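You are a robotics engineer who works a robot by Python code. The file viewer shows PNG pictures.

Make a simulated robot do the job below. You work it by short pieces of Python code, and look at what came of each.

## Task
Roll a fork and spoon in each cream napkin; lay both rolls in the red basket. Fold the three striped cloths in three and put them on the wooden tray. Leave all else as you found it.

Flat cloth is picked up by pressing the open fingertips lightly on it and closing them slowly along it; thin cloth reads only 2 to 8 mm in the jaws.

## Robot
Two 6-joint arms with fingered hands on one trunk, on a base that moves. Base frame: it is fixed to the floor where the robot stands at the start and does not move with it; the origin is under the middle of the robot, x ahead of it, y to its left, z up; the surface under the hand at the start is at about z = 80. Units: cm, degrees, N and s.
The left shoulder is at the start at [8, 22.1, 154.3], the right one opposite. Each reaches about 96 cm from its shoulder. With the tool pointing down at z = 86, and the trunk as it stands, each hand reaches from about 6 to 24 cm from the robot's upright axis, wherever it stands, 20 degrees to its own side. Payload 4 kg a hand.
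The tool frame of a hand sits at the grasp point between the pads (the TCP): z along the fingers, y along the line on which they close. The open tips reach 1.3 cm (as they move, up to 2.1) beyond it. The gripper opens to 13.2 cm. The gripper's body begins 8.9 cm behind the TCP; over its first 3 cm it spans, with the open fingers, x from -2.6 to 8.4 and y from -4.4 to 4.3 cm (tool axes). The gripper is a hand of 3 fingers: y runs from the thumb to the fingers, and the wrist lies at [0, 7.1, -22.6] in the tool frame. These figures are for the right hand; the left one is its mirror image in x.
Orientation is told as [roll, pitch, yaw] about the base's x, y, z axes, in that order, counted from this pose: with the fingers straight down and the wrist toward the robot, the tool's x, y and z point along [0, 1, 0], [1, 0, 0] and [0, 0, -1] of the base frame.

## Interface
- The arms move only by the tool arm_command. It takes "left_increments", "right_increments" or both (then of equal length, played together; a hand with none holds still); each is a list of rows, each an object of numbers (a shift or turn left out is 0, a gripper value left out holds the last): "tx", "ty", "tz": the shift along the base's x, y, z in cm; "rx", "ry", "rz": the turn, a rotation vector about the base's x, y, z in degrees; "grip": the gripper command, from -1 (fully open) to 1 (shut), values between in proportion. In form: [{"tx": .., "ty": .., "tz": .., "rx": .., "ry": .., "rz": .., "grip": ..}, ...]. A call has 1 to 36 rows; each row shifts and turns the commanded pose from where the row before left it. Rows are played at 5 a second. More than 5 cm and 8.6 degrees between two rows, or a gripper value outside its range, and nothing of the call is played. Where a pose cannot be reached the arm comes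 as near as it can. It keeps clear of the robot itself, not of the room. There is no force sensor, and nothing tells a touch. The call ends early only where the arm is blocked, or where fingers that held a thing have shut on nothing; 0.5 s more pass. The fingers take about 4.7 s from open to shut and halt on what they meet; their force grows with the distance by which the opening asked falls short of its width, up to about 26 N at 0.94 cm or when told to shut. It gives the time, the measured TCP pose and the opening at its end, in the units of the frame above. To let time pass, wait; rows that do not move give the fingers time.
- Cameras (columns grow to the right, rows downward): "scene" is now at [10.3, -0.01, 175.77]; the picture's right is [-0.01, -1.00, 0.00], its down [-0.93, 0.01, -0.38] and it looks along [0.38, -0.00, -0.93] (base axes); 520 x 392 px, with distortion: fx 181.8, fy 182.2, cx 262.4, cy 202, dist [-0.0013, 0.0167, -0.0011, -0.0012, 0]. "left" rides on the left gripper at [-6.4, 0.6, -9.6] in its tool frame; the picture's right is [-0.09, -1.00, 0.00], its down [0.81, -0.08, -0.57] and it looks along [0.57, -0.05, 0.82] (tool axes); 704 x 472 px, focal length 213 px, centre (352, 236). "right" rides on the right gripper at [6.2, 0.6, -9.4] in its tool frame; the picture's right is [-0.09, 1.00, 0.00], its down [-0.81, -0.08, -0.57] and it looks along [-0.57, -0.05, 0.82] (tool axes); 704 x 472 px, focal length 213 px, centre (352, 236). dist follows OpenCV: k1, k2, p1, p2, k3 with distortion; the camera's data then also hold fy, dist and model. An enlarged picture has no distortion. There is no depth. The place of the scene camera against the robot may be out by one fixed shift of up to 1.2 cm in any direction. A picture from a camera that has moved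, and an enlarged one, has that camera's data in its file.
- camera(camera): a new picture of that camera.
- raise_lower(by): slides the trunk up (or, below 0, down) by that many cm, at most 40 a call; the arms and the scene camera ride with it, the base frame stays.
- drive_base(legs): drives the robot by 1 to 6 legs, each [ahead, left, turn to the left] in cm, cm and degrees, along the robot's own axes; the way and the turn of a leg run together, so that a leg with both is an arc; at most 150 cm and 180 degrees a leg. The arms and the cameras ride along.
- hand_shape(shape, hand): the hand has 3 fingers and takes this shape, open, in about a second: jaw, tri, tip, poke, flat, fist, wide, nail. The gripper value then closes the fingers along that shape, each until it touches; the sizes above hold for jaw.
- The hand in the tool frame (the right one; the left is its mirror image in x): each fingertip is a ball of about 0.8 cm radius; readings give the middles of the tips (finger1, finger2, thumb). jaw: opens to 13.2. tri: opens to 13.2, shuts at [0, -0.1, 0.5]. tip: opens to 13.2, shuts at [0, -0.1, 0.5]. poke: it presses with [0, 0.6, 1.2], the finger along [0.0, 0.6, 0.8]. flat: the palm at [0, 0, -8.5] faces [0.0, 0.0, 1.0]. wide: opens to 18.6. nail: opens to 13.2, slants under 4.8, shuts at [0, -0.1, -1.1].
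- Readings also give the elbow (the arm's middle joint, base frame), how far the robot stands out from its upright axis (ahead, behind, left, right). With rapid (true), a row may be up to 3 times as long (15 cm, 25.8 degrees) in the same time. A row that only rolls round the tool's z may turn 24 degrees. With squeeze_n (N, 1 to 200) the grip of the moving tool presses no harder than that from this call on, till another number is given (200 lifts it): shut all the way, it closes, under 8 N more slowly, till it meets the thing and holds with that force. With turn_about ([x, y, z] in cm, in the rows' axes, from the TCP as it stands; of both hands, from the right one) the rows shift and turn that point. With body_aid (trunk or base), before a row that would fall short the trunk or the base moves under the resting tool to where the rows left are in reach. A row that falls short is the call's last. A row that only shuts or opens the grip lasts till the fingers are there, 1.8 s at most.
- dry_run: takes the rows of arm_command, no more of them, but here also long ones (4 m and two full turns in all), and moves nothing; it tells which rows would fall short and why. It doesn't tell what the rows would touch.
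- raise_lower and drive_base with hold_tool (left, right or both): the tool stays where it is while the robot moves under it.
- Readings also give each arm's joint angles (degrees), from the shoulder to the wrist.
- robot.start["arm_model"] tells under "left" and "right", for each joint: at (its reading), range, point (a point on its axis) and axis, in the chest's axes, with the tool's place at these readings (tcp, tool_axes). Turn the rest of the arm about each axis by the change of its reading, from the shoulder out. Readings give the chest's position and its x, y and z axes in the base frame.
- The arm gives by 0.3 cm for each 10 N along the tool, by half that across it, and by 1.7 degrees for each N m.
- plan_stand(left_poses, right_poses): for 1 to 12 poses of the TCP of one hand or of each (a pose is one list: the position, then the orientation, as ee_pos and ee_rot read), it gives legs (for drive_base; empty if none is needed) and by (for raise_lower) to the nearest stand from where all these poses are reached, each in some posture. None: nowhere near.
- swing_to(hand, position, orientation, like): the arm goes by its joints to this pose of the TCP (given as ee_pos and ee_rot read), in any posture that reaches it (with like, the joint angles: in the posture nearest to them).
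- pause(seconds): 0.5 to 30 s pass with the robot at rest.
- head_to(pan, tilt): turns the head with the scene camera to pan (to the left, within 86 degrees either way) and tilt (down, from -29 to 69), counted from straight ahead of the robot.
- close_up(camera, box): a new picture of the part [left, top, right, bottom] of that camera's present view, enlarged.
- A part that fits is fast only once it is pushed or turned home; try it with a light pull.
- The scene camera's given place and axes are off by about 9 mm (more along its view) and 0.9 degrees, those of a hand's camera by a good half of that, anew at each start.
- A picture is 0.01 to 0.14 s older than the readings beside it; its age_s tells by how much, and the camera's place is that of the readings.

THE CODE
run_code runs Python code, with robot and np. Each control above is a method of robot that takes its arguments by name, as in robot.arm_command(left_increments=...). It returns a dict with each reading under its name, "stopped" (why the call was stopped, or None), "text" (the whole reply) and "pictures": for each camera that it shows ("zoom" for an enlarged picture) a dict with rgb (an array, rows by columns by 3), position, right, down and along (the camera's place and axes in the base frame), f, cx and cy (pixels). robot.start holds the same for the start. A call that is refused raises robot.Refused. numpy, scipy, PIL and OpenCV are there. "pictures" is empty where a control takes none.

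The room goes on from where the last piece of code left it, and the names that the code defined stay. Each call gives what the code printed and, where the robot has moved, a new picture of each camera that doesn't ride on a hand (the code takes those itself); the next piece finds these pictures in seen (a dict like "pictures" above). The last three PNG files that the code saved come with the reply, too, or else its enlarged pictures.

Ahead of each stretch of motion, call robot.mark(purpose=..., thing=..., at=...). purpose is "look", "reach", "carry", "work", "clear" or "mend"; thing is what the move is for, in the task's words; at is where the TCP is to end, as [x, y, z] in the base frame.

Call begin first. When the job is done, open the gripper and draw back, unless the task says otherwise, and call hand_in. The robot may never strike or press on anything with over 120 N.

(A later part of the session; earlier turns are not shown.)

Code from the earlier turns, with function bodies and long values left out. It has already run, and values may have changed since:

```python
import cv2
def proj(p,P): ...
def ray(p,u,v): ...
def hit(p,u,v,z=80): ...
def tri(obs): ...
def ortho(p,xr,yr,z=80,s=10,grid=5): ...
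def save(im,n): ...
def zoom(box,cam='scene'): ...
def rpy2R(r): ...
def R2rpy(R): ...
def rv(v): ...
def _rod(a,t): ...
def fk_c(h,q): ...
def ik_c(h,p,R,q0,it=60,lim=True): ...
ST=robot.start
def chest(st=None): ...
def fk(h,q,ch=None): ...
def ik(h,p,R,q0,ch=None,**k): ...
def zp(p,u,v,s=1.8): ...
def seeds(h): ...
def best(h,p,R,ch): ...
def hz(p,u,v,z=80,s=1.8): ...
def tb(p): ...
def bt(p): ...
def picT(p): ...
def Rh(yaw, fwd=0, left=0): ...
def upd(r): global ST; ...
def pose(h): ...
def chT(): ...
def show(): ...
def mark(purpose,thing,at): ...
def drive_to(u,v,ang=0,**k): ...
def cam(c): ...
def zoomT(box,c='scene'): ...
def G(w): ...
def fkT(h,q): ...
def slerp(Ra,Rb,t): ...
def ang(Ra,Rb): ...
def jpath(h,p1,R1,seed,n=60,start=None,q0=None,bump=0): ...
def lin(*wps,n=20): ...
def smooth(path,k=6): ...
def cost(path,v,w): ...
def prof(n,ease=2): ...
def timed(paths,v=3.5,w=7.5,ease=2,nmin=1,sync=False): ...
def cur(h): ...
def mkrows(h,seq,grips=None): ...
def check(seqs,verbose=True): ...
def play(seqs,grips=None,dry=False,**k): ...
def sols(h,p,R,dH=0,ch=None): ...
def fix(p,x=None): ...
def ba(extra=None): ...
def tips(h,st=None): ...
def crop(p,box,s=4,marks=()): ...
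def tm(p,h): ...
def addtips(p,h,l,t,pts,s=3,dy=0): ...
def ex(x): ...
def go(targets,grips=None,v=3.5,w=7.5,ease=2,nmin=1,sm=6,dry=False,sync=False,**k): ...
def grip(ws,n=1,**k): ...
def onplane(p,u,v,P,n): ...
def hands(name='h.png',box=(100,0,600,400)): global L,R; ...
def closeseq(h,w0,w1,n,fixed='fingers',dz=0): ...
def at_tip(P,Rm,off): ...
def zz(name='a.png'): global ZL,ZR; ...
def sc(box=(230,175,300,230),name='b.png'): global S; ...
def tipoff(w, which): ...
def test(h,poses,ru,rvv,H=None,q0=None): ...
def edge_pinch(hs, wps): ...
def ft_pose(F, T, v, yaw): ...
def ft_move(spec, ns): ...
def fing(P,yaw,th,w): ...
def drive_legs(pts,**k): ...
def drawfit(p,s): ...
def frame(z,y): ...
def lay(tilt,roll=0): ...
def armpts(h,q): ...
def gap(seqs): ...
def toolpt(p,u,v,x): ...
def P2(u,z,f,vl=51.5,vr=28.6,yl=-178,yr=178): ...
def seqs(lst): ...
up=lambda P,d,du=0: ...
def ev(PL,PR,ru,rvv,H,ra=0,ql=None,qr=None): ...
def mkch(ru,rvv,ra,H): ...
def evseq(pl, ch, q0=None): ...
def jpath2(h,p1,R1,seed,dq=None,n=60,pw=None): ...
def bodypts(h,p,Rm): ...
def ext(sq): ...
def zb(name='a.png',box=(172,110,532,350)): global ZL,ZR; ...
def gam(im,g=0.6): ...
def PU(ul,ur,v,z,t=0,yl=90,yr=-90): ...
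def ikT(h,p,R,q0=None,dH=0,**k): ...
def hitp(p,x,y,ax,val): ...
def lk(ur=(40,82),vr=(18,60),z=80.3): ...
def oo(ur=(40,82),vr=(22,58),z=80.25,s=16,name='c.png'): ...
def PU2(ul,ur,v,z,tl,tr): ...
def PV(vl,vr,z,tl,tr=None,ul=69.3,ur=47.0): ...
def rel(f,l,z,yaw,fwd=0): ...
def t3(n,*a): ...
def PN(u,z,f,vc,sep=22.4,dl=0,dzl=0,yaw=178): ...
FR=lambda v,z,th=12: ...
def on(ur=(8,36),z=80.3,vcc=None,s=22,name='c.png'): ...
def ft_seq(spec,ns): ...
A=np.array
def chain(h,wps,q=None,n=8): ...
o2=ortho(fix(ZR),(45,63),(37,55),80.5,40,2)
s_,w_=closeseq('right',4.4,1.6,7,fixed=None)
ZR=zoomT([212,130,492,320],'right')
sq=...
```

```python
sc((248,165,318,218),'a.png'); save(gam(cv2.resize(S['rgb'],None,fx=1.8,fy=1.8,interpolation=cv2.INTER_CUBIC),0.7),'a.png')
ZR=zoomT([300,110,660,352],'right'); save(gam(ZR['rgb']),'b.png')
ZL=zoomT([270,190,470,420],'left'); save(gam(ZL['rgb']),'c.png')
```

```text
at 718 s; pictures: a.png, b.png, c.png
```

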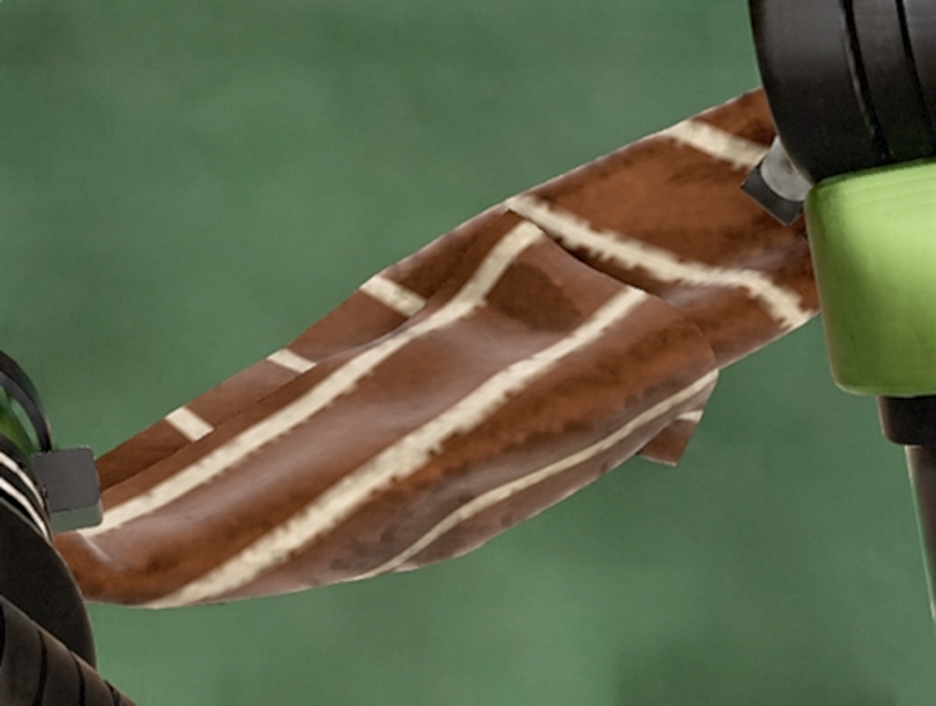

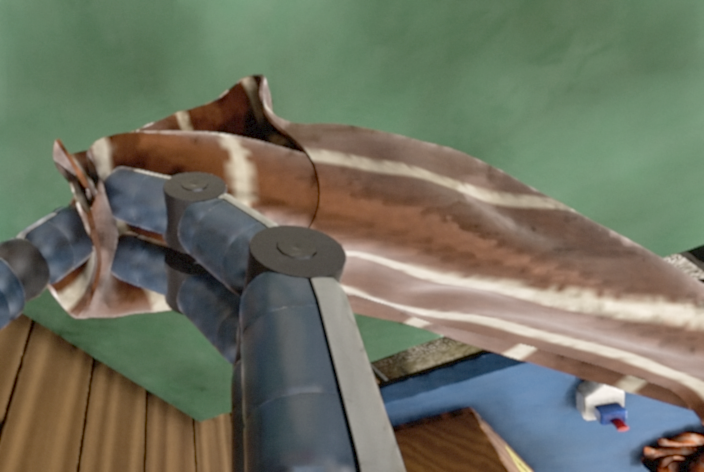

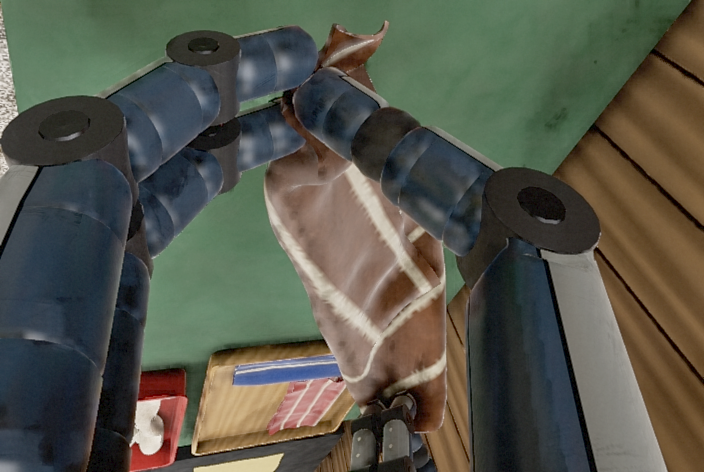

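```python
pl_,Rl_=cur('left'); pr_,Rr_=cur('right'); ax=(pr_-pl_)/np.linalg.norm(pr_-pl_)
for th in (40,55,70):
  for sh in ([12,5,0],[18,7,2]):
    print(th,sh)
    chain('left',[(pl_+sh,rv(ax*th)@Rl_)]); chain('right',[(pr_+sh,rv(ax*th)@Rr_)])
```

```text
40 [12, 5, 0]
left [ 43.   69.5 108. ] err 0.00 mg 10.4 [ -43.  -25.    0.  118.  -88.  -56. -104.]
right [ 57.  42. 108.] err 0.00 mg 22.6 [-11.  -9.   0. 113. -40. -43. -94.]
40 [18, 7, 2]
left [ 49.   71.5 110. ] err 0.00 mg 10.4 [ -31.  -19.    0.  118.  -81.  -44. -112.]
right [ 63.  44. 110.] err 0.00 mg 23.5 [-13.   1.   0. 106. -39. -46. -95.]
55 [12, 5, 0]
left [ 43.   69.5 108. ] err 0.00 mg 10.8 [ -47.  -24.    0.  108. -110.  -62.  -88.]
right [ 57.  42. 108.] err 0.02 mg 21.9 [-10. -13.   0. 108. -62. -27. -63.]
55 [18, 7, 2]
left [ 49.   71.5 110. ] err 0.01 mg 10.8 [ -34.  -20.    0.  108. -111.  -48.  -88.]
right [ 63.  44. 110.] err 0.01 mg 22.8 [-11.  -4.   0. 103. -57. -30. -68.]
70 [12, 5, 0]
left [ 43.   69.5 108. ] err 0.00 mg 11.3 [ -47.  -21.    0.   96. -129.  -71.  -76.]
right [ 57.  42. 108.] err 0.02 mg 21.3 [  -9.  -14.    0.  100. -109.  -24.   -6.]
70 [18, 7, 2]
left [ 49.   71.5 110. ] err 0.01 mg 11.3 [ -34.  -18.    0.   96. -135.  -58.  -71.]
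right [ 63.  44. 110.] err 0.01 mg 22.1 [ -11.   -5.    0.   95. -100.  -25.  -16.]
at 718 s; pictures: none, as the robot has not moved
```

```python
th=55
Lt=(pl_+[14,6,-1],rv(ax*th)@Rl_); Rt=(pr_+[14,6,5]-ax*1.0,rv(ax*th)@Rr_)
print(np.linalg.norm(Lt[0]-Rt[0]))
mark('mend','brown striped cloth',list(Rt[0]))
sq=go({'left':[Lt],'right':[Rt]},dry=True,v=3.5,w=7.5,sync=True); print(gap(sq))
play(sq)
sc((205,115,335,225),'a.png'); hands('b.png',box=(100,0,600,472))
```

```text
30.455424861642662
left n 10 err 0.00 margin 9.5 jump 10.6 [ -42.  -23.    0.  105. -113.  -57.  -84.] zmin 107.0
right n 10 err 0.01 margin 21.3 jump 9.8 [-13. -10.   0. 114. -52. -34. -74.] zmin 108.2
24.6
left at [ 44.94  70.36 107.05] off [-0.06 -0.14  0.05] ang 0.3 w 0.78 t 720.7
right at [ 58.52  43.89 113.02] off [-0.02  0.    0.02] ang 0.2 w 1.22 t 720.7
at 721 s; pictures: scene, a.png, b.png
```

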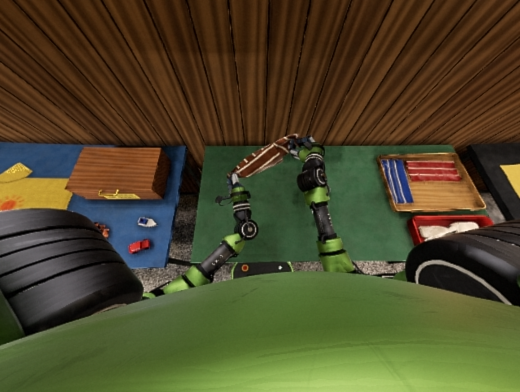

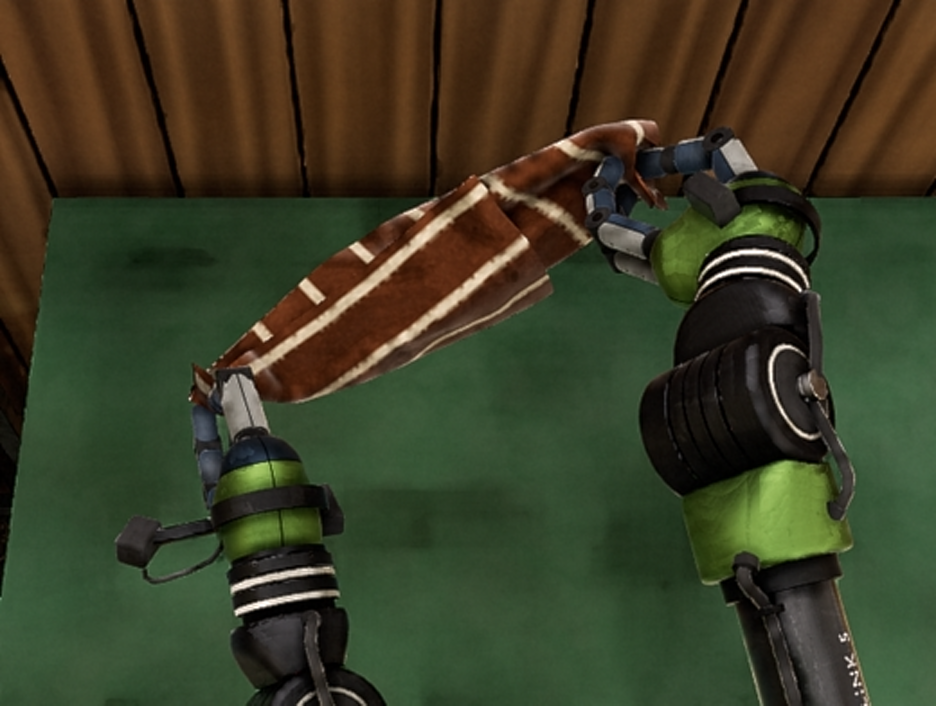

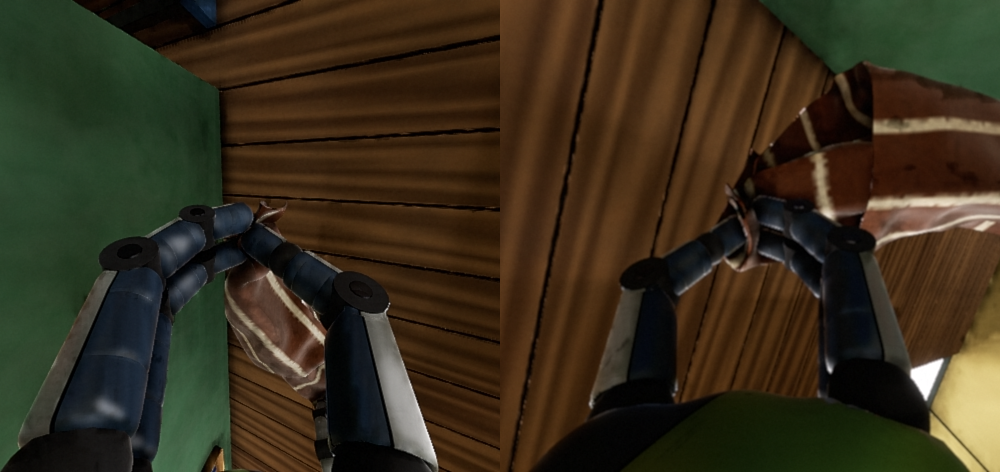

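```python
sc((228,126,308,186),'a.png'); save(gam(cv2.resize(S['rgb'],None,fx=1.8,fy=1.8,interpolation=cv2.INTER_CUBIC),0.7),'a.png')
ZR=zoomT([320,40,704,298],'right'); save(gam(ZR['rgb']),'b.png')
ZL=zoomT([270,190,470,420],'left'); save(gam(ZL['rgb']),'c.png')
```

```text
at 721 s; pictures: a.png, b.png, c.png
```

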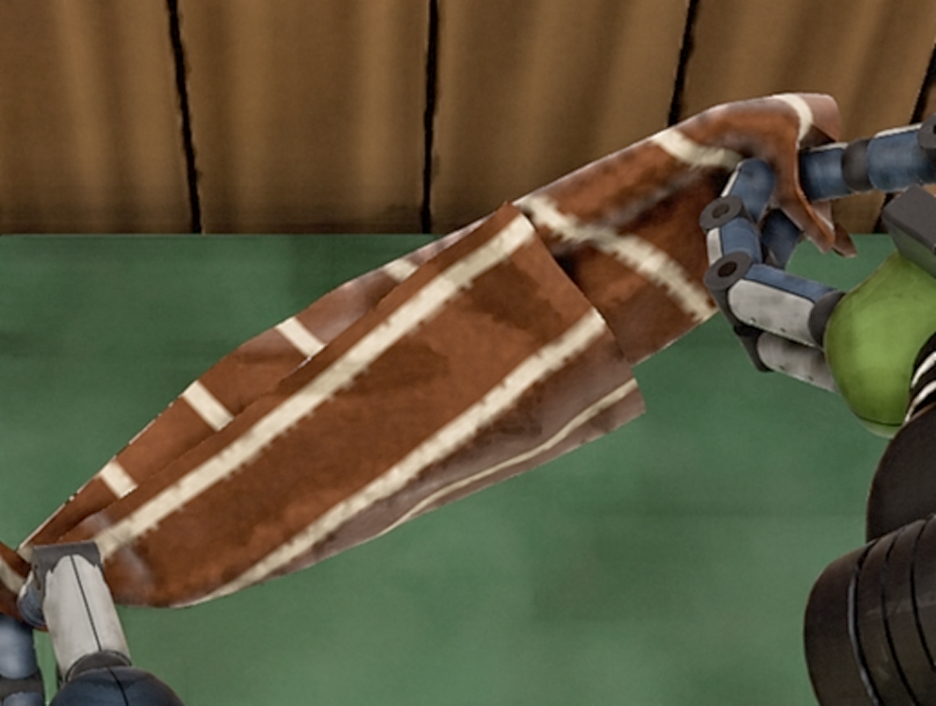

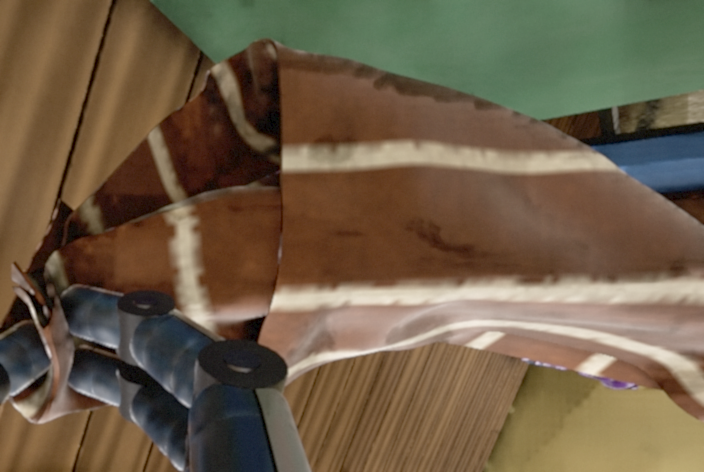

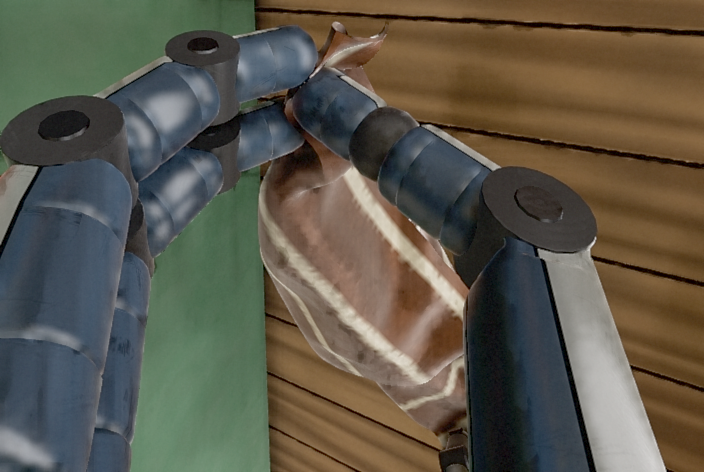

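```python
pl2,Rl2=cur('left'); pr2,Rr2=cur('right'); ax2=(pr2-pl2)/np.linalg.norm(pr2-pl2)
for th in (40,60):
  for sh in ([6,2,0],[6,2,10],[8,2,20],[12,4,25]):
    print(th,sh)
    chain('left',[(pl2+sh,rv(ax2*th)@Rl2)],n=16); chain('right',[(pr2+sh,rv(ax2*th)@Rr2)],n=16)
```

```text
40 [6, 2, 0]
left [ 51.   72.5 107. ] err 0.00 mg 7.6 [ -28.    0.    0.   56. -156.  -94.  -58.]
right [ 64.5  45.9 113. ] err 0.01 mg 10.3 [  -9.    1.    0.   76. -154.  -40.   51.]
40 [6, 2, 10]
left [ 51.   72.5 117. ] err 0.00 mg 8.3 [ -28.   -8.    0.   85. -156.  -76.  -66.]
right [ 64.5  45.9 123. ] err 0.01 mg 25.7 [  -9.   -1.    0.   96. -138.  -25.   33.]
40 [8, 2, 20]
left [ 53.   72.5 127. ] err 0.00 mg 10.6 [ -27.   -9.    0.  102. -153.  -59.  -72.]
right [ 66.5  45.9 133. ] err 0.01 mg 32.7 [  -8.    4.    0.  108. -101.  -16.   -7.]
40 [12, 4, 25]
left [ 57.   74.5 132. ] err 0.00 mg 10.3 [ -21.   -4.    0.  106. -154.  -49.  -71.]
right [ 70.5  47.9 138. ] err 0.01 mg 32.6 [-10.  12.   0. 106. -80. -18. -29.]
60 [6, 2, 0]
left [ 51.   72.5 107. ] err 3.84 mg 0.0 [ -23.   23.    0.    9. -164. -115.  -55.]
right [ 64.5  45.9 113. ] err 0.02 mg 1.1 [  -8.   14.    0.   47. -163.  -71.   74.]
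60 [6, 2, 10]
left [ 51.   72.5 117. ] err 3.96 mg 0.0 [ -22.    3.    0.   61. -164. -100.  -63.]
right [ 64.5  45.9 123. ] err 0.02 mg 5.0 [  -8.    6.    0.   76. -159.  -51.   66.]
60 [8, 2, 20]
left [ 53.   72.5 127. ] err 4.04 mg 0.0 [ -21.   -1.    0.   83. -164.  -81.  -64.]
right [ 66.5  45.9 133. ] err 0.02 mg 12.0 [  -8.    7.    0.   91. -152.  -36.   57.]
60 [12, 4, 25]
left [ 57.   74.5 132. ] err 4.48 mg 0.0 [ -16.    3.    0.   88. -164.  -73.  -61.]
right [ 70.5  47.9 138. ] err 0.02 mg 18.5 [ -10.   15.    0.   90. -145.  -31.   48.]
at 721 s; pictures: none, as the robot has not moved
```

```python
sh=A([8,2,12.])
Lt=(pl2+sh+[0,0,-1],rv(ax2*43)@Rl2); Rt=(pr2+sh+[0,0,1]-ax2*0.7,rv(ax2*55)@Rr2)
print(np.linalg.norm(Lt[0]-Rt[0]))
sq=go({'left':[Lt],'right':[Rt]},dry=True,v=3.5,w=6,sync=True); print(gap(sq))
r=play(sq,dry=True)
```

```text
30.213137586728653
left n 12 err 0.01 margin 5.1 jump 5.0 [ -26.   -5.    0.   81. -159.  -77.  -64.] zmin 107.4
right n 12 err 0.02 margin 9.9 jump 20.4 [  -9.    6.    0.   84. -154.  -40.   57.] zmin 113.4
26.6
every row is in reach
left fingertips at the last pose, as now bent (base frame): [[76.8, 47.7, 117.8], [77.4, 45.5, 117.2], [76.6, 46.2, 118.4]]
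right fingertips at the last pose, as now bent (base frame): [[79.8, 17.8, 124.7], [78.6, 18.6, 126.7], [79.0, 16.5, 126.3]]
at 721 s; pictures: scene
```

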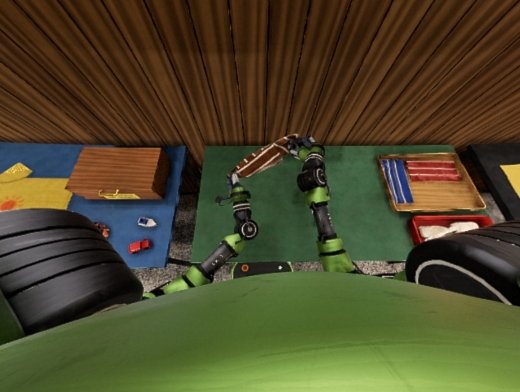

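```python
mark('mend','brown striped cloth',list(Rt[0]))
play(sq)
sc((215,85,335,185),'a.png'); hands('b.png',box=(100,0,700,472))
```

```text
left at [ 52.88  72.36 118.04] off [-0.12 -0.14  0.04] ang 0.3 w 0.74 t 723.9
right at [ 66.17  46.38 125.93] off [-0.07 -0.13  0.07] ang 0.3 w 1.24 t 723.9
at 724 s; pictures: scene, a.png, b.png
```

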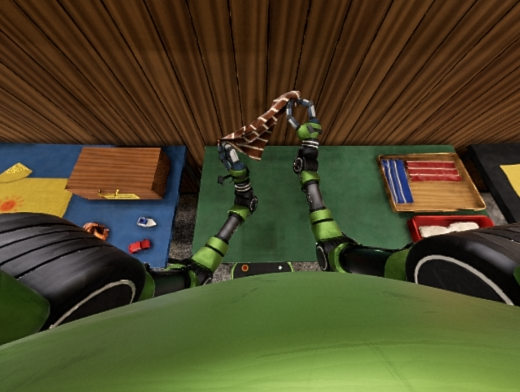

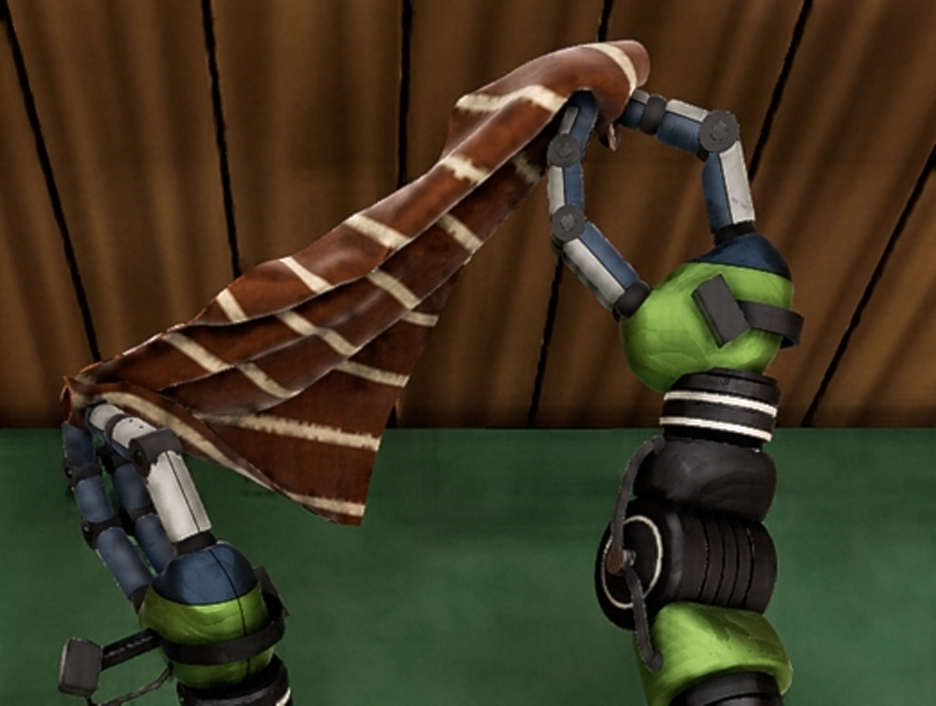

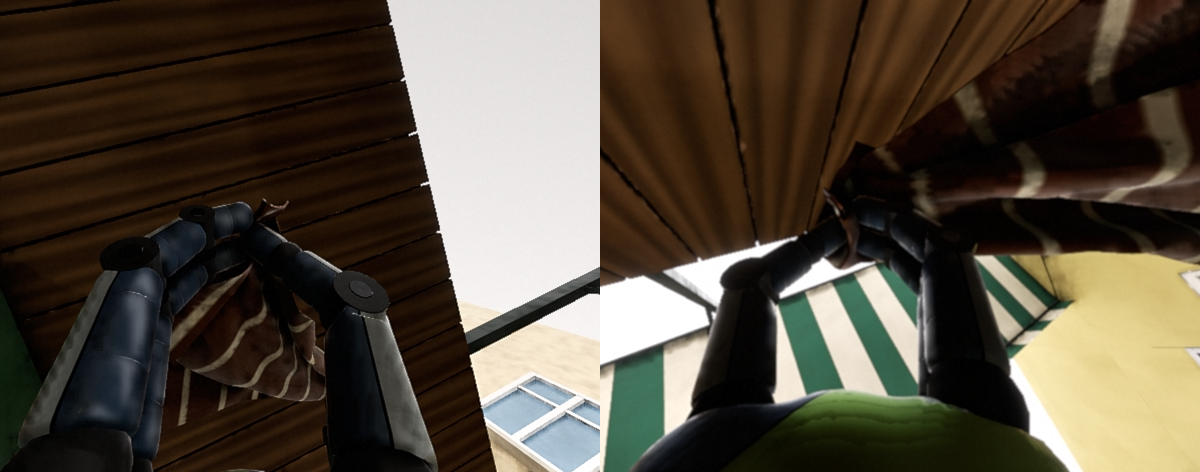

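```python
def W(l,r,th,thr=None): return (A(l,float),rv(ax*th)@Rl_),(A(r,float),rv(ax*(th if thr is None else thr))@Rr_)
Ws=[W([44,69,114],[57.3,42.8,119],68,72),W([38,67,107],[51.5,40.3,109.5],48),W([39,67,101],[52.5,40.3,102.5],45),W([47,70.5,92.5],[61,44.3,93],32),W([55,73.5,85],[69,47.3,84.2],15,22)]
print([round(float(np.linalg.norm(a[0]-b[0])),1) for a,b in Ws])
sq=go({'left':[w[0] for w in Ws],'right':[w[1] for w in Ws]},dry=True,v=2.8,w=6.5,sync=True); print(gap(sq))
r=play(sq,dry=True)
```

```text
[29.8, 30.0, 30.0, 29.7, 29.7]
left n 24 err 0.01 margin 6.7 jump 6.7 [ -15.   -1.    0.   73.  -73.  -24. -101.] zmin 85.0
right n 24 err 0.02 margin 11.5 jump 21.5 [-16.  35.   0.  19. -87. -32. -41.] zmin 84.2
24.9
every row is in reach
left fingertips at the last pose, as now bent (base frame): [[78.7, 47.8, 84.5], [78.2, 45.5, 84.4], [79.2, 46.4, 85.2]]
right fingertips at the last pose, as now bent (base frame): [[80.6, 17.3, 83.3], [82.6, 18.3, 84.3], [82.1, 16.3, 84.4]]
at 726 s; pictures: scene
```

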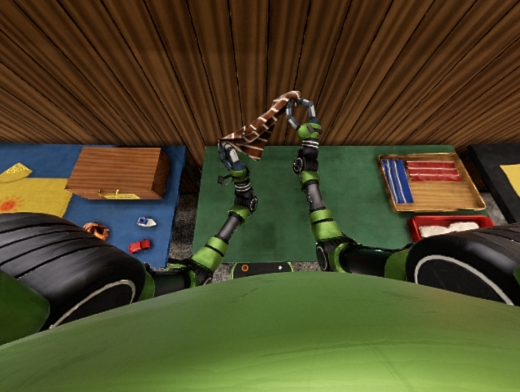

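```python
Ws=[W([44,69,114],[57.3,42.8,119],68,72),W([37.5,67,107],[51,40.3,109.5],48),W([38,67,101],[51.5,40.3,102.5],45),W([46,70.3,92.5],[59.5,44,93],32),W([53.5,73,85],[67,46.6,84.6],15,25)]
sq=go({'left':[w[0] for w in Ws],'right':[w[1] for w in Ws]},dry=True,v=2.8,w=6.5,sync=True); print(gap(sq))
mark('mend','brown striped cloth',[67,46.6,84.6])
play(sq)
sc((215,140,315,215),'a.png'); o=ortho(fix(S),(32,72),(38,80),80.4,20,5); save(gam(o,0.75),'b.png'); hands('c.png',box=(100,0,700,472))
```

```text
left n 24 err 0.01 margin 6.7 jump 6.6 [ -16.   -3.    0.   75.  -73.  -26. -100.] zmin 85.0
right n 24 err 0.01 margin 11.5 jump 21.3 [-16.  23.   0.  39. -78. -32. -51.] zmin 84.6
24.9
left at [53.31 72.93 85.06] off [-0.19 -0.07  0.06] ang 0.2 w 0.74 t 731.7
right at [66.99 46.53 84.61] off [-0.01 -0.07  0.01] ang 0.3 w 1.24 t 731.7
at 732 s; pictures: scene, a.png, b.png, c.png
```

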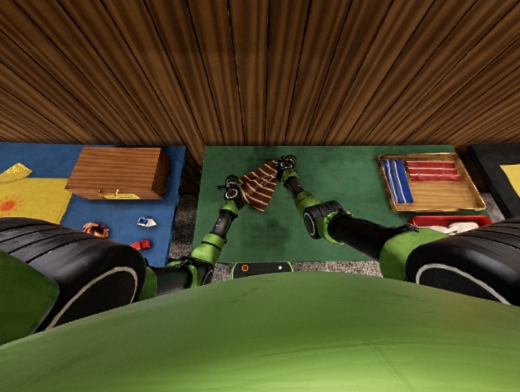

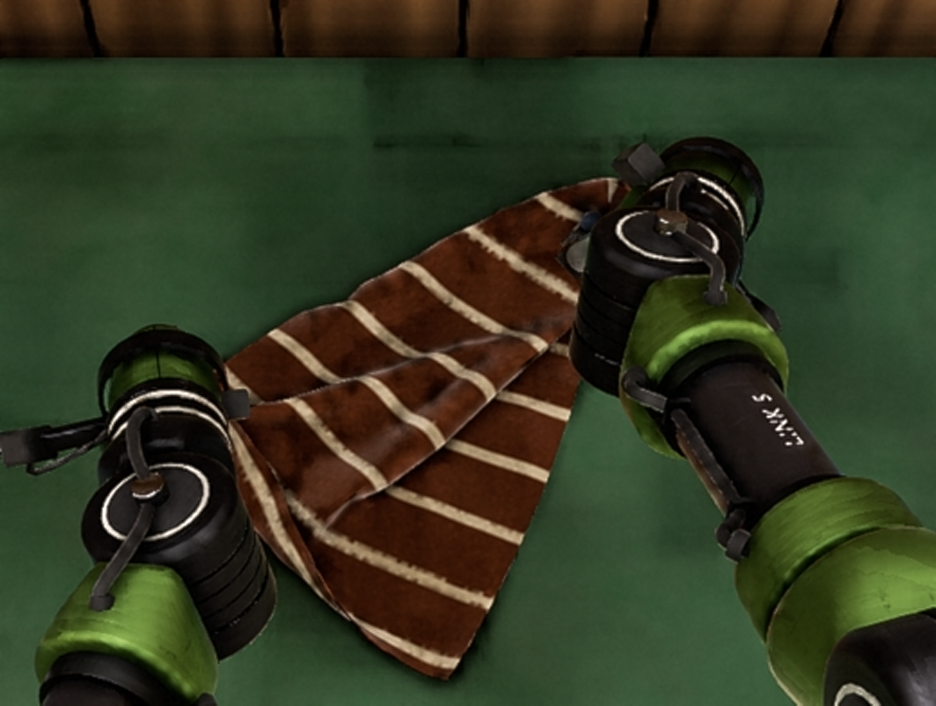

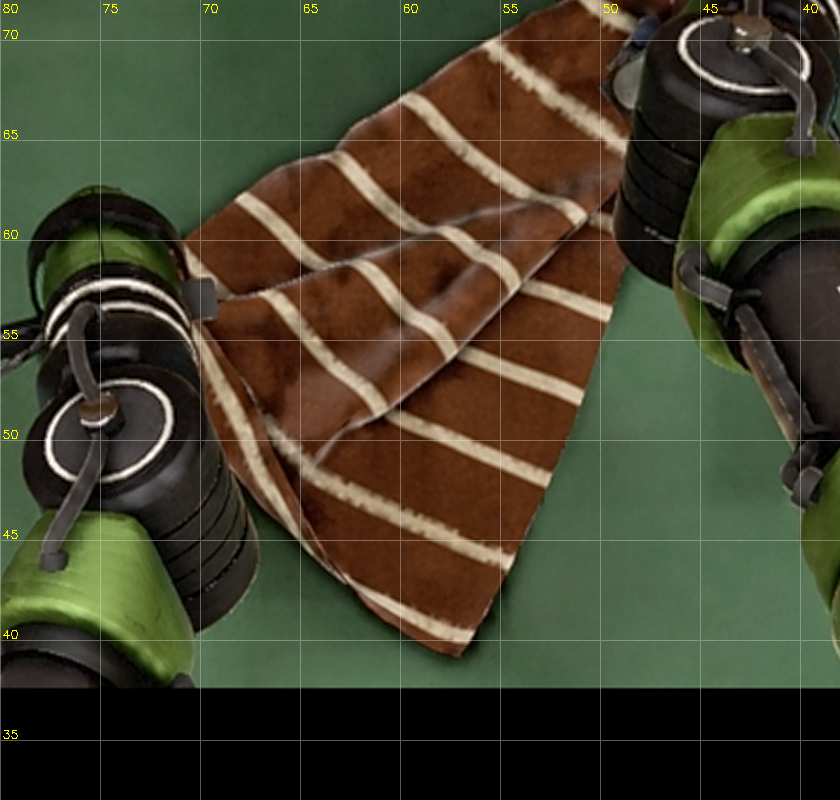

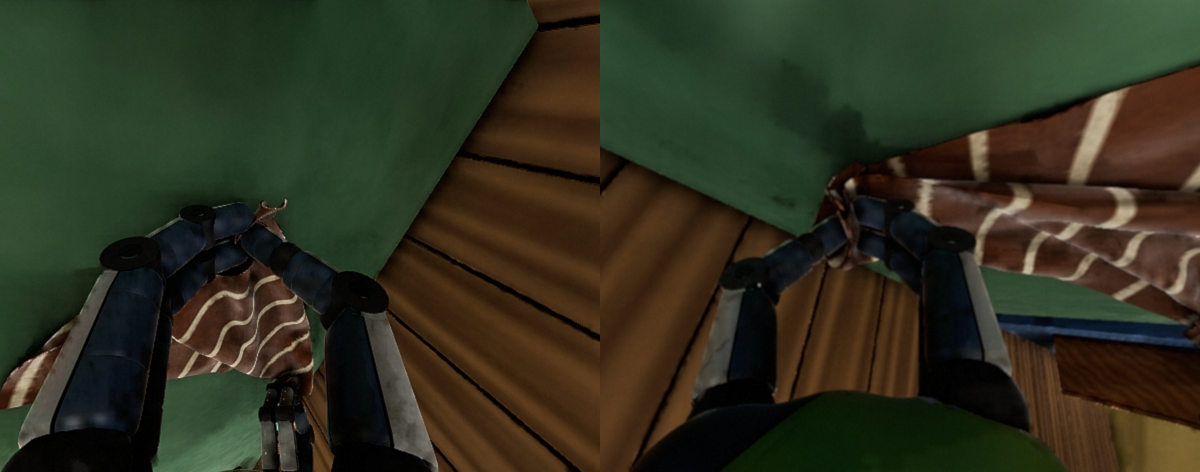

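```python
mark('clear','brown striped cloth',[64,45.5,93])
grip({'right':4.4},1)
mark('reach','brown striped cloth',[43.9,57.2,81.25])
sq=go({'left':[(A([52.5,73.5,85.2]),Rh(-172,22,-3)),(A([50.5,75.2,85.5]),Rh(-178,12,-14)),(A([49.5,75.8,85.5]),Rh(-180,8,-20))],
       'right':[(A([63.5,45,93]),rv(ax*20)@Rr_),(A([48,54,92]),Rh(148,3)),(A([43.9,57.2,84.5]),Rh(152,0))]},dry=True,sync=True); print(gap(sq))
```

```text
right at [67.   46.55 84.6 ] off [-0.   -0.05  0.  ] ang 0.3 w 4.51 t 732.7
left n 12 err 10.50 margin 0.0 jump 18.9 [   8.   -3.    0.   82.   34.  -36. -172.] zmin 85.0
right n 12 err 0.02 margin 42.9 jump 13.0 [ -39.    7.    0.   72.  -40.  -67. -100.] zmin 84.5
16.9
at 733 s; pictures: scene
```

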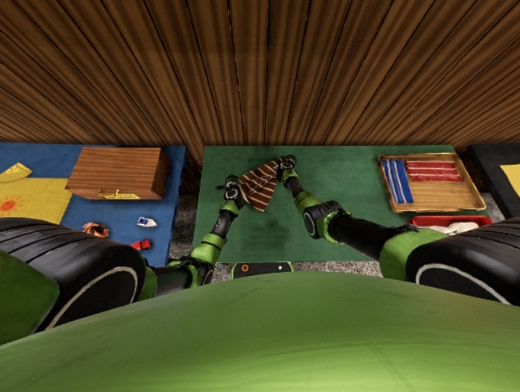

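```python
for yw in (-175,-165,-155):
  for fw in (0,12):
    for lf in (-10,-20):
        Lq=[(A([52.5,73.5,85.2]),Rh(-170,22,-3)),(A([49.5,75.8,85.5]),Rh(yw,fw,lf))]
        sq=go({'left':Lq,'right':[(A([63.5,45,93]),rv(ax*20)@Rr_),(A([48,54,92]),Rh(148,3)),(A([43.9,57.2,81.3]),Rh(152,0))]},dry=True)
        print(yw,fw,lf,'gap',gap(sq))
```

```text
left n 13 err 1.43 margin 0.0 jump 13.2 [   0.   -1.    0.   82.    7.  -42. -172.] zmin 85.0
right n 13 err 0.02 margin 43.6 jump 12.8 [-39.   9.   0.  64. -42. -62. -96.] zmin 81.3
-175 0 -10 gap 18.8
left n 13 err 5.64 margin 0.0 jump 15.3 [   7.    0.    0.   80.   24.  -43. -172.] zmin 85.0
right n 13 err 0.02 margin 43.6 jump 12.8 [-39.   9.   0.  64. -42. -62. -96.] zmin 81.3
-175 0 -20 gap 17.7
left n 13 err 0.95 margin 0.0 jump 10.3 [  -0.   -7.    0.   85.    7.  -27. -172.] zmin 85.0
right n 13 err 0.02 margin 43.6 jump 12.8 [-39.   9.   0.  64. -42. -62. -96.] zmin 81.3
-175 12 -10 gap 17.9
left n 13 err 7.45 margin 0.0 jump 13.4 [   7.   -6.    0.   83.   30.  -29. -172.] zmin 85.0
right n 13 err 0.02 margin 43.6 jump 12.8 [-39.   9.   0.  64. -42. -62. -96.] zmin 81.3
-175 12 -20 gap 17.4
left n 13 err 0.02 margin 13.4 jump 11.3 [  -1.   -0.    0.   82.   -4.  -44. -159.] zmin 85.0
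right n 13 err 0.02 margin 43.6 jump 12.8 [-39.   9.   0.  64. -42. -62. -96.] zmin 81.3
-165 0 -10 gap 17.8
left n 13 err 0.01 margin 2.5 jump 13.1 [   5.    0.    0.   81.   13.  -43. -169.] zmin 85.0
right n 13 err 0.02 margin 43.6 jump 12.8 [-39.   9.   0.  64. -42. -62. -96.] zmin 81.3
-165 0 -20 gap 19.3
left n 13 err 0.01 margin 21.1 jump 7.7 [  -2.   -7.    0.   86.  -10.  -29. -151.] zmin 85.0
right n 13 err 0.02 margin 43.6 jump 12.8 [-39.   9.   0.  64. -42. -62. -96.] zmin 81.3
-165 12 -10 gap 16.9
left n 13 err 0.02 margin 4.2 jump 10.1 [   4.   -6.    0.   84.   14.  -29. -168.] zmin 85.0
right n 13 err 0.02 margin 43.6 jump 12.8 [-39.   9.   0.  64. -42. -62. -96.] zmin 81.3
-165 12 -20 gap 19.3
left n 13 err 0.01 margin 29.0 jump 11.0 [  -3.    0.    0.   82.  -13.  -47. -143.] zmin 85.0
right n 13 err 0.02 margin 43.6 jump 12.8 [-39.   9.   0.  64. -42. -62. -96.] zmin 81.3
-155 0 -10 gap 16.9
left n 13 err 0.01 margin 18.9 jump 12.7 [   3.    0.    0.   81.    3.  -46. -153.] zmin 85.0
right n 13 err 0.02 margin 43.6 jump 12.8 [-39.   9.   0.  64. -42. -62. -96.] zmin 81.3
-155 0 -20 gap 19.3
left n 13 err 0.02 margin 40.1 jump 8.0 [  -4.   -6.    0.   85.  -22.  -34. -132.] zmin 85.0
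right n 13 err 0.02 margin 43.6 jump 12.8 [-39.   9.   0.  64. -42. -62. -96.] zmin 81.3
-155 12 -10 gap 16.0
left n 13 err 0.01 margin 25.9 jump 9.8 [   2.   -6.    0.   85.   -1.  -32. -146.] zmin 85.0
right n 13 err 0.02 margin 43.6 jump 12.8 [-39.   9.   0.  64. -42. -62. -96.] zmin 81.3
-155 12 -20 gap 19.1
at 733 s; pictures: none, as the robot has not moved
```

```python
Lq=[(A([52.5,73.5,85.2]),Rh(-168,22,-3)),(A([49.8,75.6,85.5]),Rh(-162,10,-20))]
sq=go({'left':Lq,'right':[(A([63.5,45,93]),rv(ax*20)@Rr_),(A([48,54,92]),Rh(148,3)),(A([43.9,57.2,84.5]),Rh(152,0))]},dry=True); print(gap(sq))
play(sq)
ZR=zoomT([182,90,522,320],'right'); save(gam(ZR['rgb']),'a.png')
o2=ortho(fix(ZR),(35,53),(50,68),80.4,40,2); save(gam(o2,0.75),'b.png'); print(tips('right'))
sc((215,140,315,215),'c.png')
```

```text
left n 12 err 0.02 margin 11.0 jump 10.5 [   3.   -5.    0.   83.    9.  -32. -161.] zmin 85.0
right n 12 err 0.02 margin 42.9 jump 13.0 [ -39.    7.    0.   72.  -40.  -67. -100.] zmin 84.5
19.3
left at [49.63 75.51 85.54] off [-0.17 -0.09  0.04] ang 0.2 w 0.74 t 735.7
right at [43.87 57.14 84.56] off [-0.03 -0.06  0.06] ang 0.5 w 4.51 t 735.7
[[40.69261918 57.49925639 84.06401282]
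 [41.79235933 59.58737949 83.9839286 ]
 [46.70325606 55.66242812 84.15785402]]
at 736 s; pictures: scene, a.png, b.png, c.png
```

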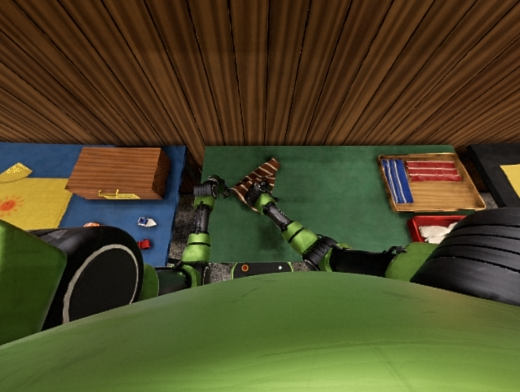

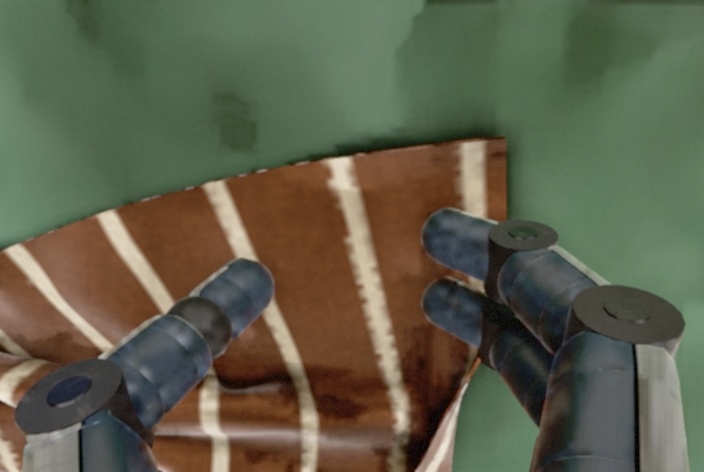

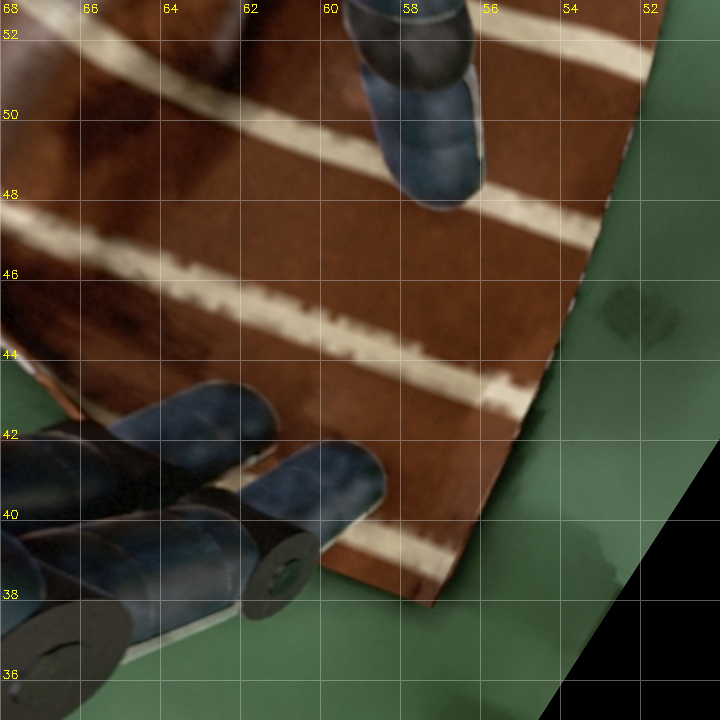

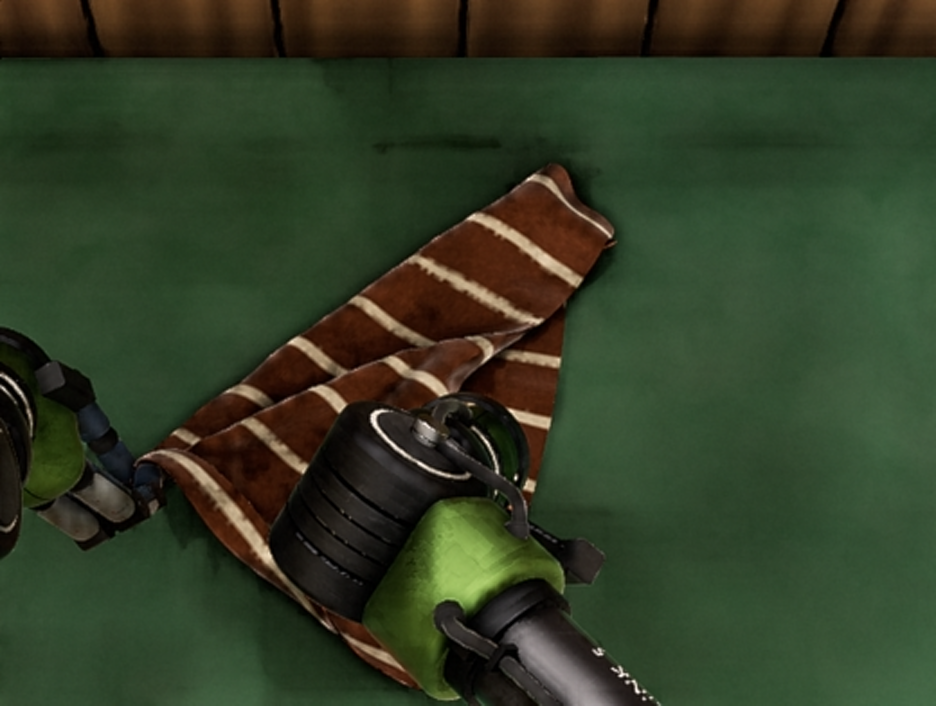

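```python
go({'right':[(A([42.8,57.7,82.6]),Rh(156,0)),(A([42.75,57.7,81.2]),Rh(156,0))]},v=1.2)
s_,w_=closeseq('right',4.4,1.6,7,fixed=None)
play({'right':s_},{'right':w_})
ZR=zoomT([212,130,492,320],'right'); save(gam(ZR['rgb']),'a.png')
grip({'right':0},2)
ZR=zoomT([212,130,492,320],'right'); save(gam(ZR['rgb']),'b.png')
```

```text
right at [42.72 57.7  81.49] off [-0.03 -0.    0.29] ang 0.3 w 4.53 t 737.5
STOPPED: stopped in row 2 (right hand): the held thing left the tool; the commanded pose is now the measured one
t: 739.1
left_ee_pos: [74.92, 50.5, 85.54]
left_ee_rot: [22.0, 2.7, 177.6]
left_gripper_width: 0.74
left_shape: jaw
left_fingertips: [[-1.19, 0.64, 0.31], [1.19, 0.6, 0.36], [0.01, -0.44, 0.03]]
left_joint angles: [3.2, -5.5, 0.0, 84.6, 8.4, -32.2, -160.6]
left_elbow: [36.1, 70.2, 116.4]
right_ee_pos: [61.81, 36.71, 81.59]
right_ee_rot: [-0.2, 0.0, 133.5]
right_gripper_width: 3.68
right_shape: jaw
right at [42.82 57.7  81.59] off [-0.04 -0.02  0.  ] ang 0.2 w 0.0 t 741.6
at 742 s; pictures: scene, a.png, b.png
```

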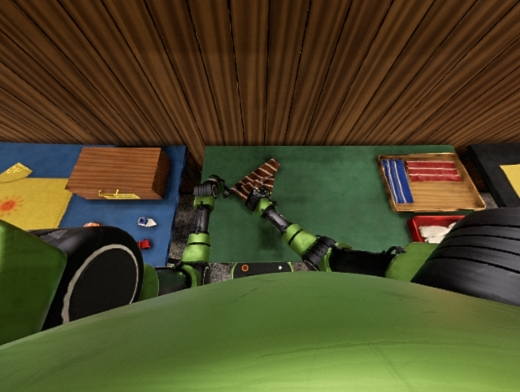

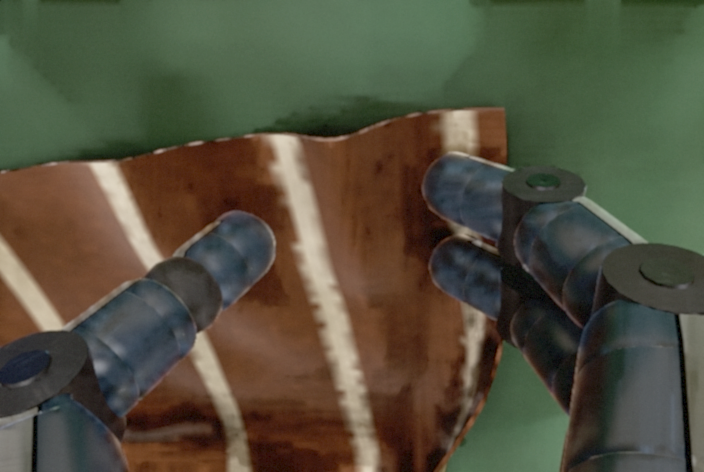

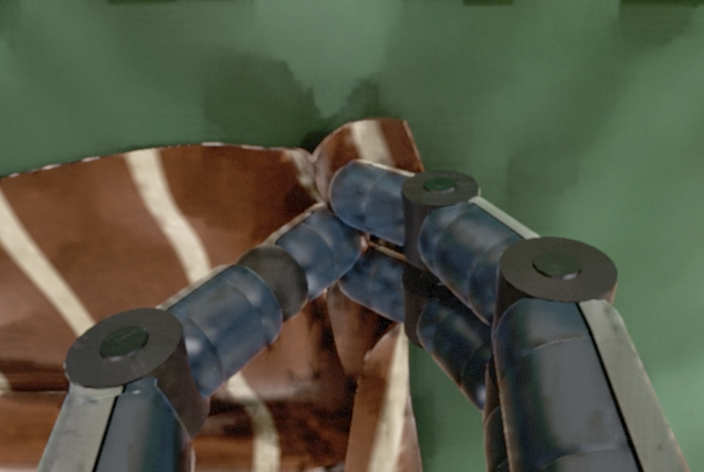

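```python
mark('mend','brown striped cloth',[42.9,57.6,81.25])
P=(A([42.9,57.6,81.45]),Rh(156,0))
play({'right':[P]*5},{'right':[1.5,2.5,3.5,4.3,4.7]})
ZR=zoomT([212,130,492,320],'right'); save(gam(ZR['rgb']),'a.png')
o2=ortho(fix(ZR),(35,53),(50,68),80.4,40,2); save(gam(o2,0.75),'b.png'); print(tips('right'))
```

```text
right at [42.94 57.58 81.47] off [ 0.04 -0.02  0.02] ang 0.3 w 4.44 t 743.8
[[39.92167046 57.63995654 80.91105067]
 [40.69192526 59.85747899 80.97888671]
 [45.77950593 56.30171997 81.0753263 ]]
at 744 s; pictures: scene, a.png, b.png
```

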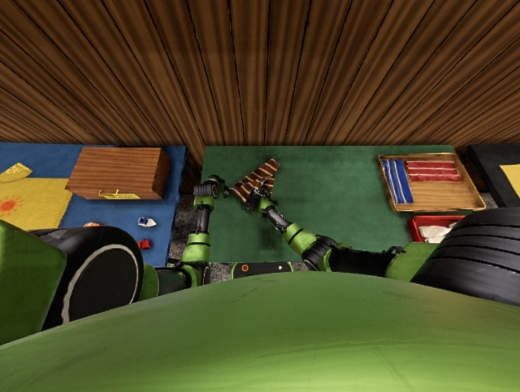

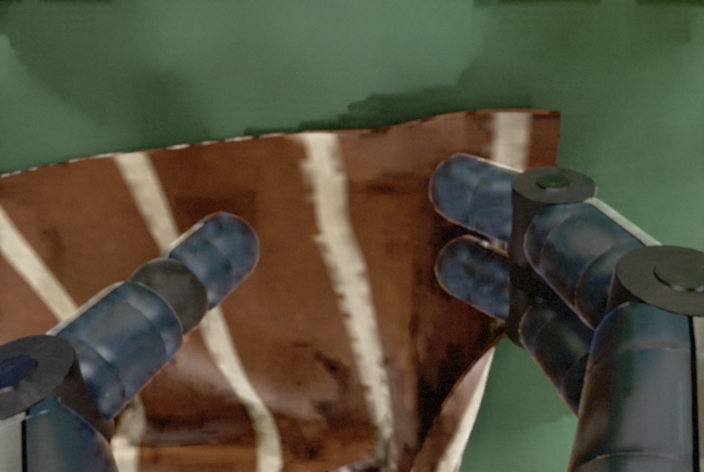

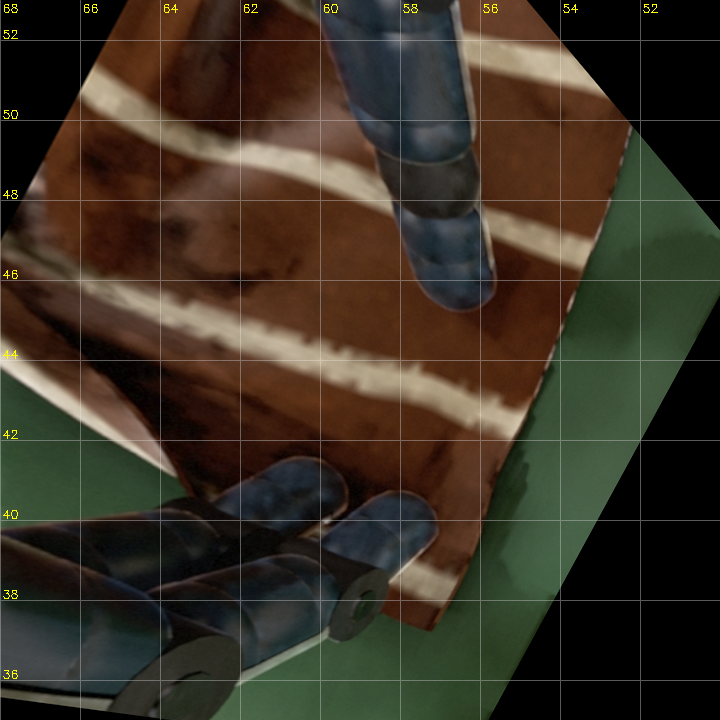

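```python
P=(A([43.0,57.65,81.2]),Rh(156,0))
def slowclose(h,P,w0,w1=1.6,n=7):
    ws=list(np.linspace(w0,w1,n+1)[1:])
    for k in range(4):
        r=play({h:[P]*len(ws)},{h:ws})
        if not r.get('stopped'): break
        w=ST[h+'_gripper_width']; ws=[x for x in ws if x<w-0.2] or [w1]
play({'right':[P]})
slowclose('right',P,4.4)
ZR=zoomT([212,130,492,320],'right'); save(gam(ZR['rgb']),'a.png')
```

```text
right at [43.   57.62 81.48] off [-0.   -0.03  0.28] ang 0.4 w 4.9 t 745.0
STOPPED: stopped in row 1 (right hand): the held thing left the tool; the commanded pose is now the measured one
t: 746.4
left_ee_pos: [74.96, 50.49, 85.54]
left_ee_rot: [22.1, 2.7, 177.6]
left_gripper_width: 0.74
left_shape: jaw
left_fingertips: [[-1.19, 0.64, 0.31], [1.19, 0.6, 0.36], [0.01, -0.44, 0.03]]
left_joint angles: [3.1, -5.5, 0.0, 84.7, 8.4, -32.2, -160.6]
left_elbow: [36.1, 70.2, 116.4]
right_ee_pos: [62.1, 36.63, 81.59]
right_ee_rot: [-0.2, 0.0, 133.5]
right_gripper_width: 4.53
right_shape: jaw
right at [43.08 57.75 81.49] off [0.08 0.1  0.29] ang 0.3 w 4.12 t 776.8
at 777 s; pictures: scene, a.png
```

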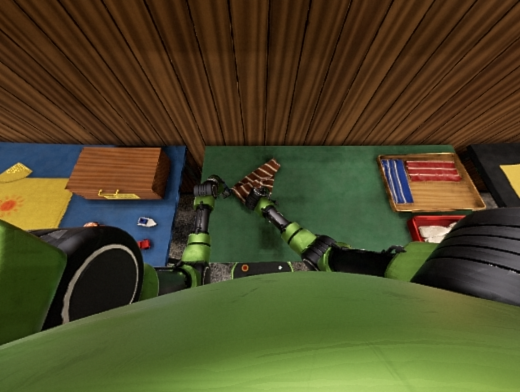

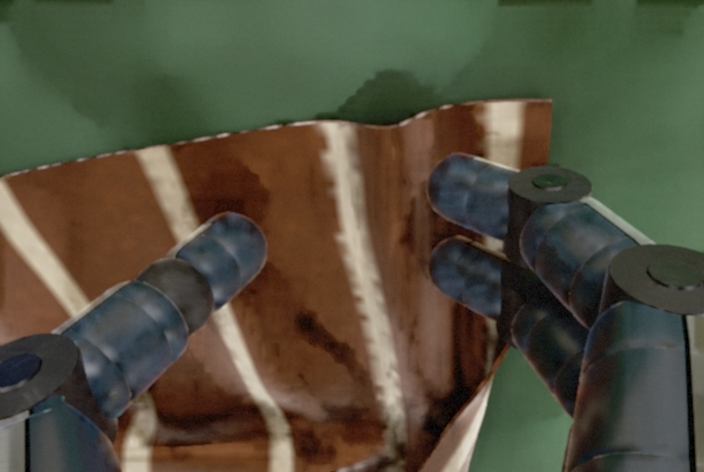

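```python
print(ST['right_fingertips'])
P=(A([43.0,57.65,81.38]),Rh(156,0))
r=play({'right':[P]},{'right':[3.0]})
print(r['text'][:200]); print(ST['right_fingertips'])
ZR=zoomT([212,130,492,320],'right'); save(gam(ZR['rgb']),'a.png')
```

```text
[[1.18, 2.76, 0.51], [-1.19, 2.81, 0.47], [0.01, -2.93, 0.39]]
right at [43.1  57.73 81.53] off [0.1  0.08 0.15] ang 0.3 w 4.12 t 777.3
t: 777.3
left_ee_pos: [74.93, 50.52, 85.55]
left_ee_rot: [22.1, 2.7, 177.6]
left_gripper_width: 0.74
left_shape: jaw
left_fingertips: [[-1.19, 0.64, 0.31], [1.19, 0.6, 0.36], [0.01, -0.44, 0.03]]
left
[[1.27, 2.89, 0.62], [-1.19, 2.81, 0.47], [0.01, -2.93, 0.39]]
at 777 s; pictures: scene, a.png
```

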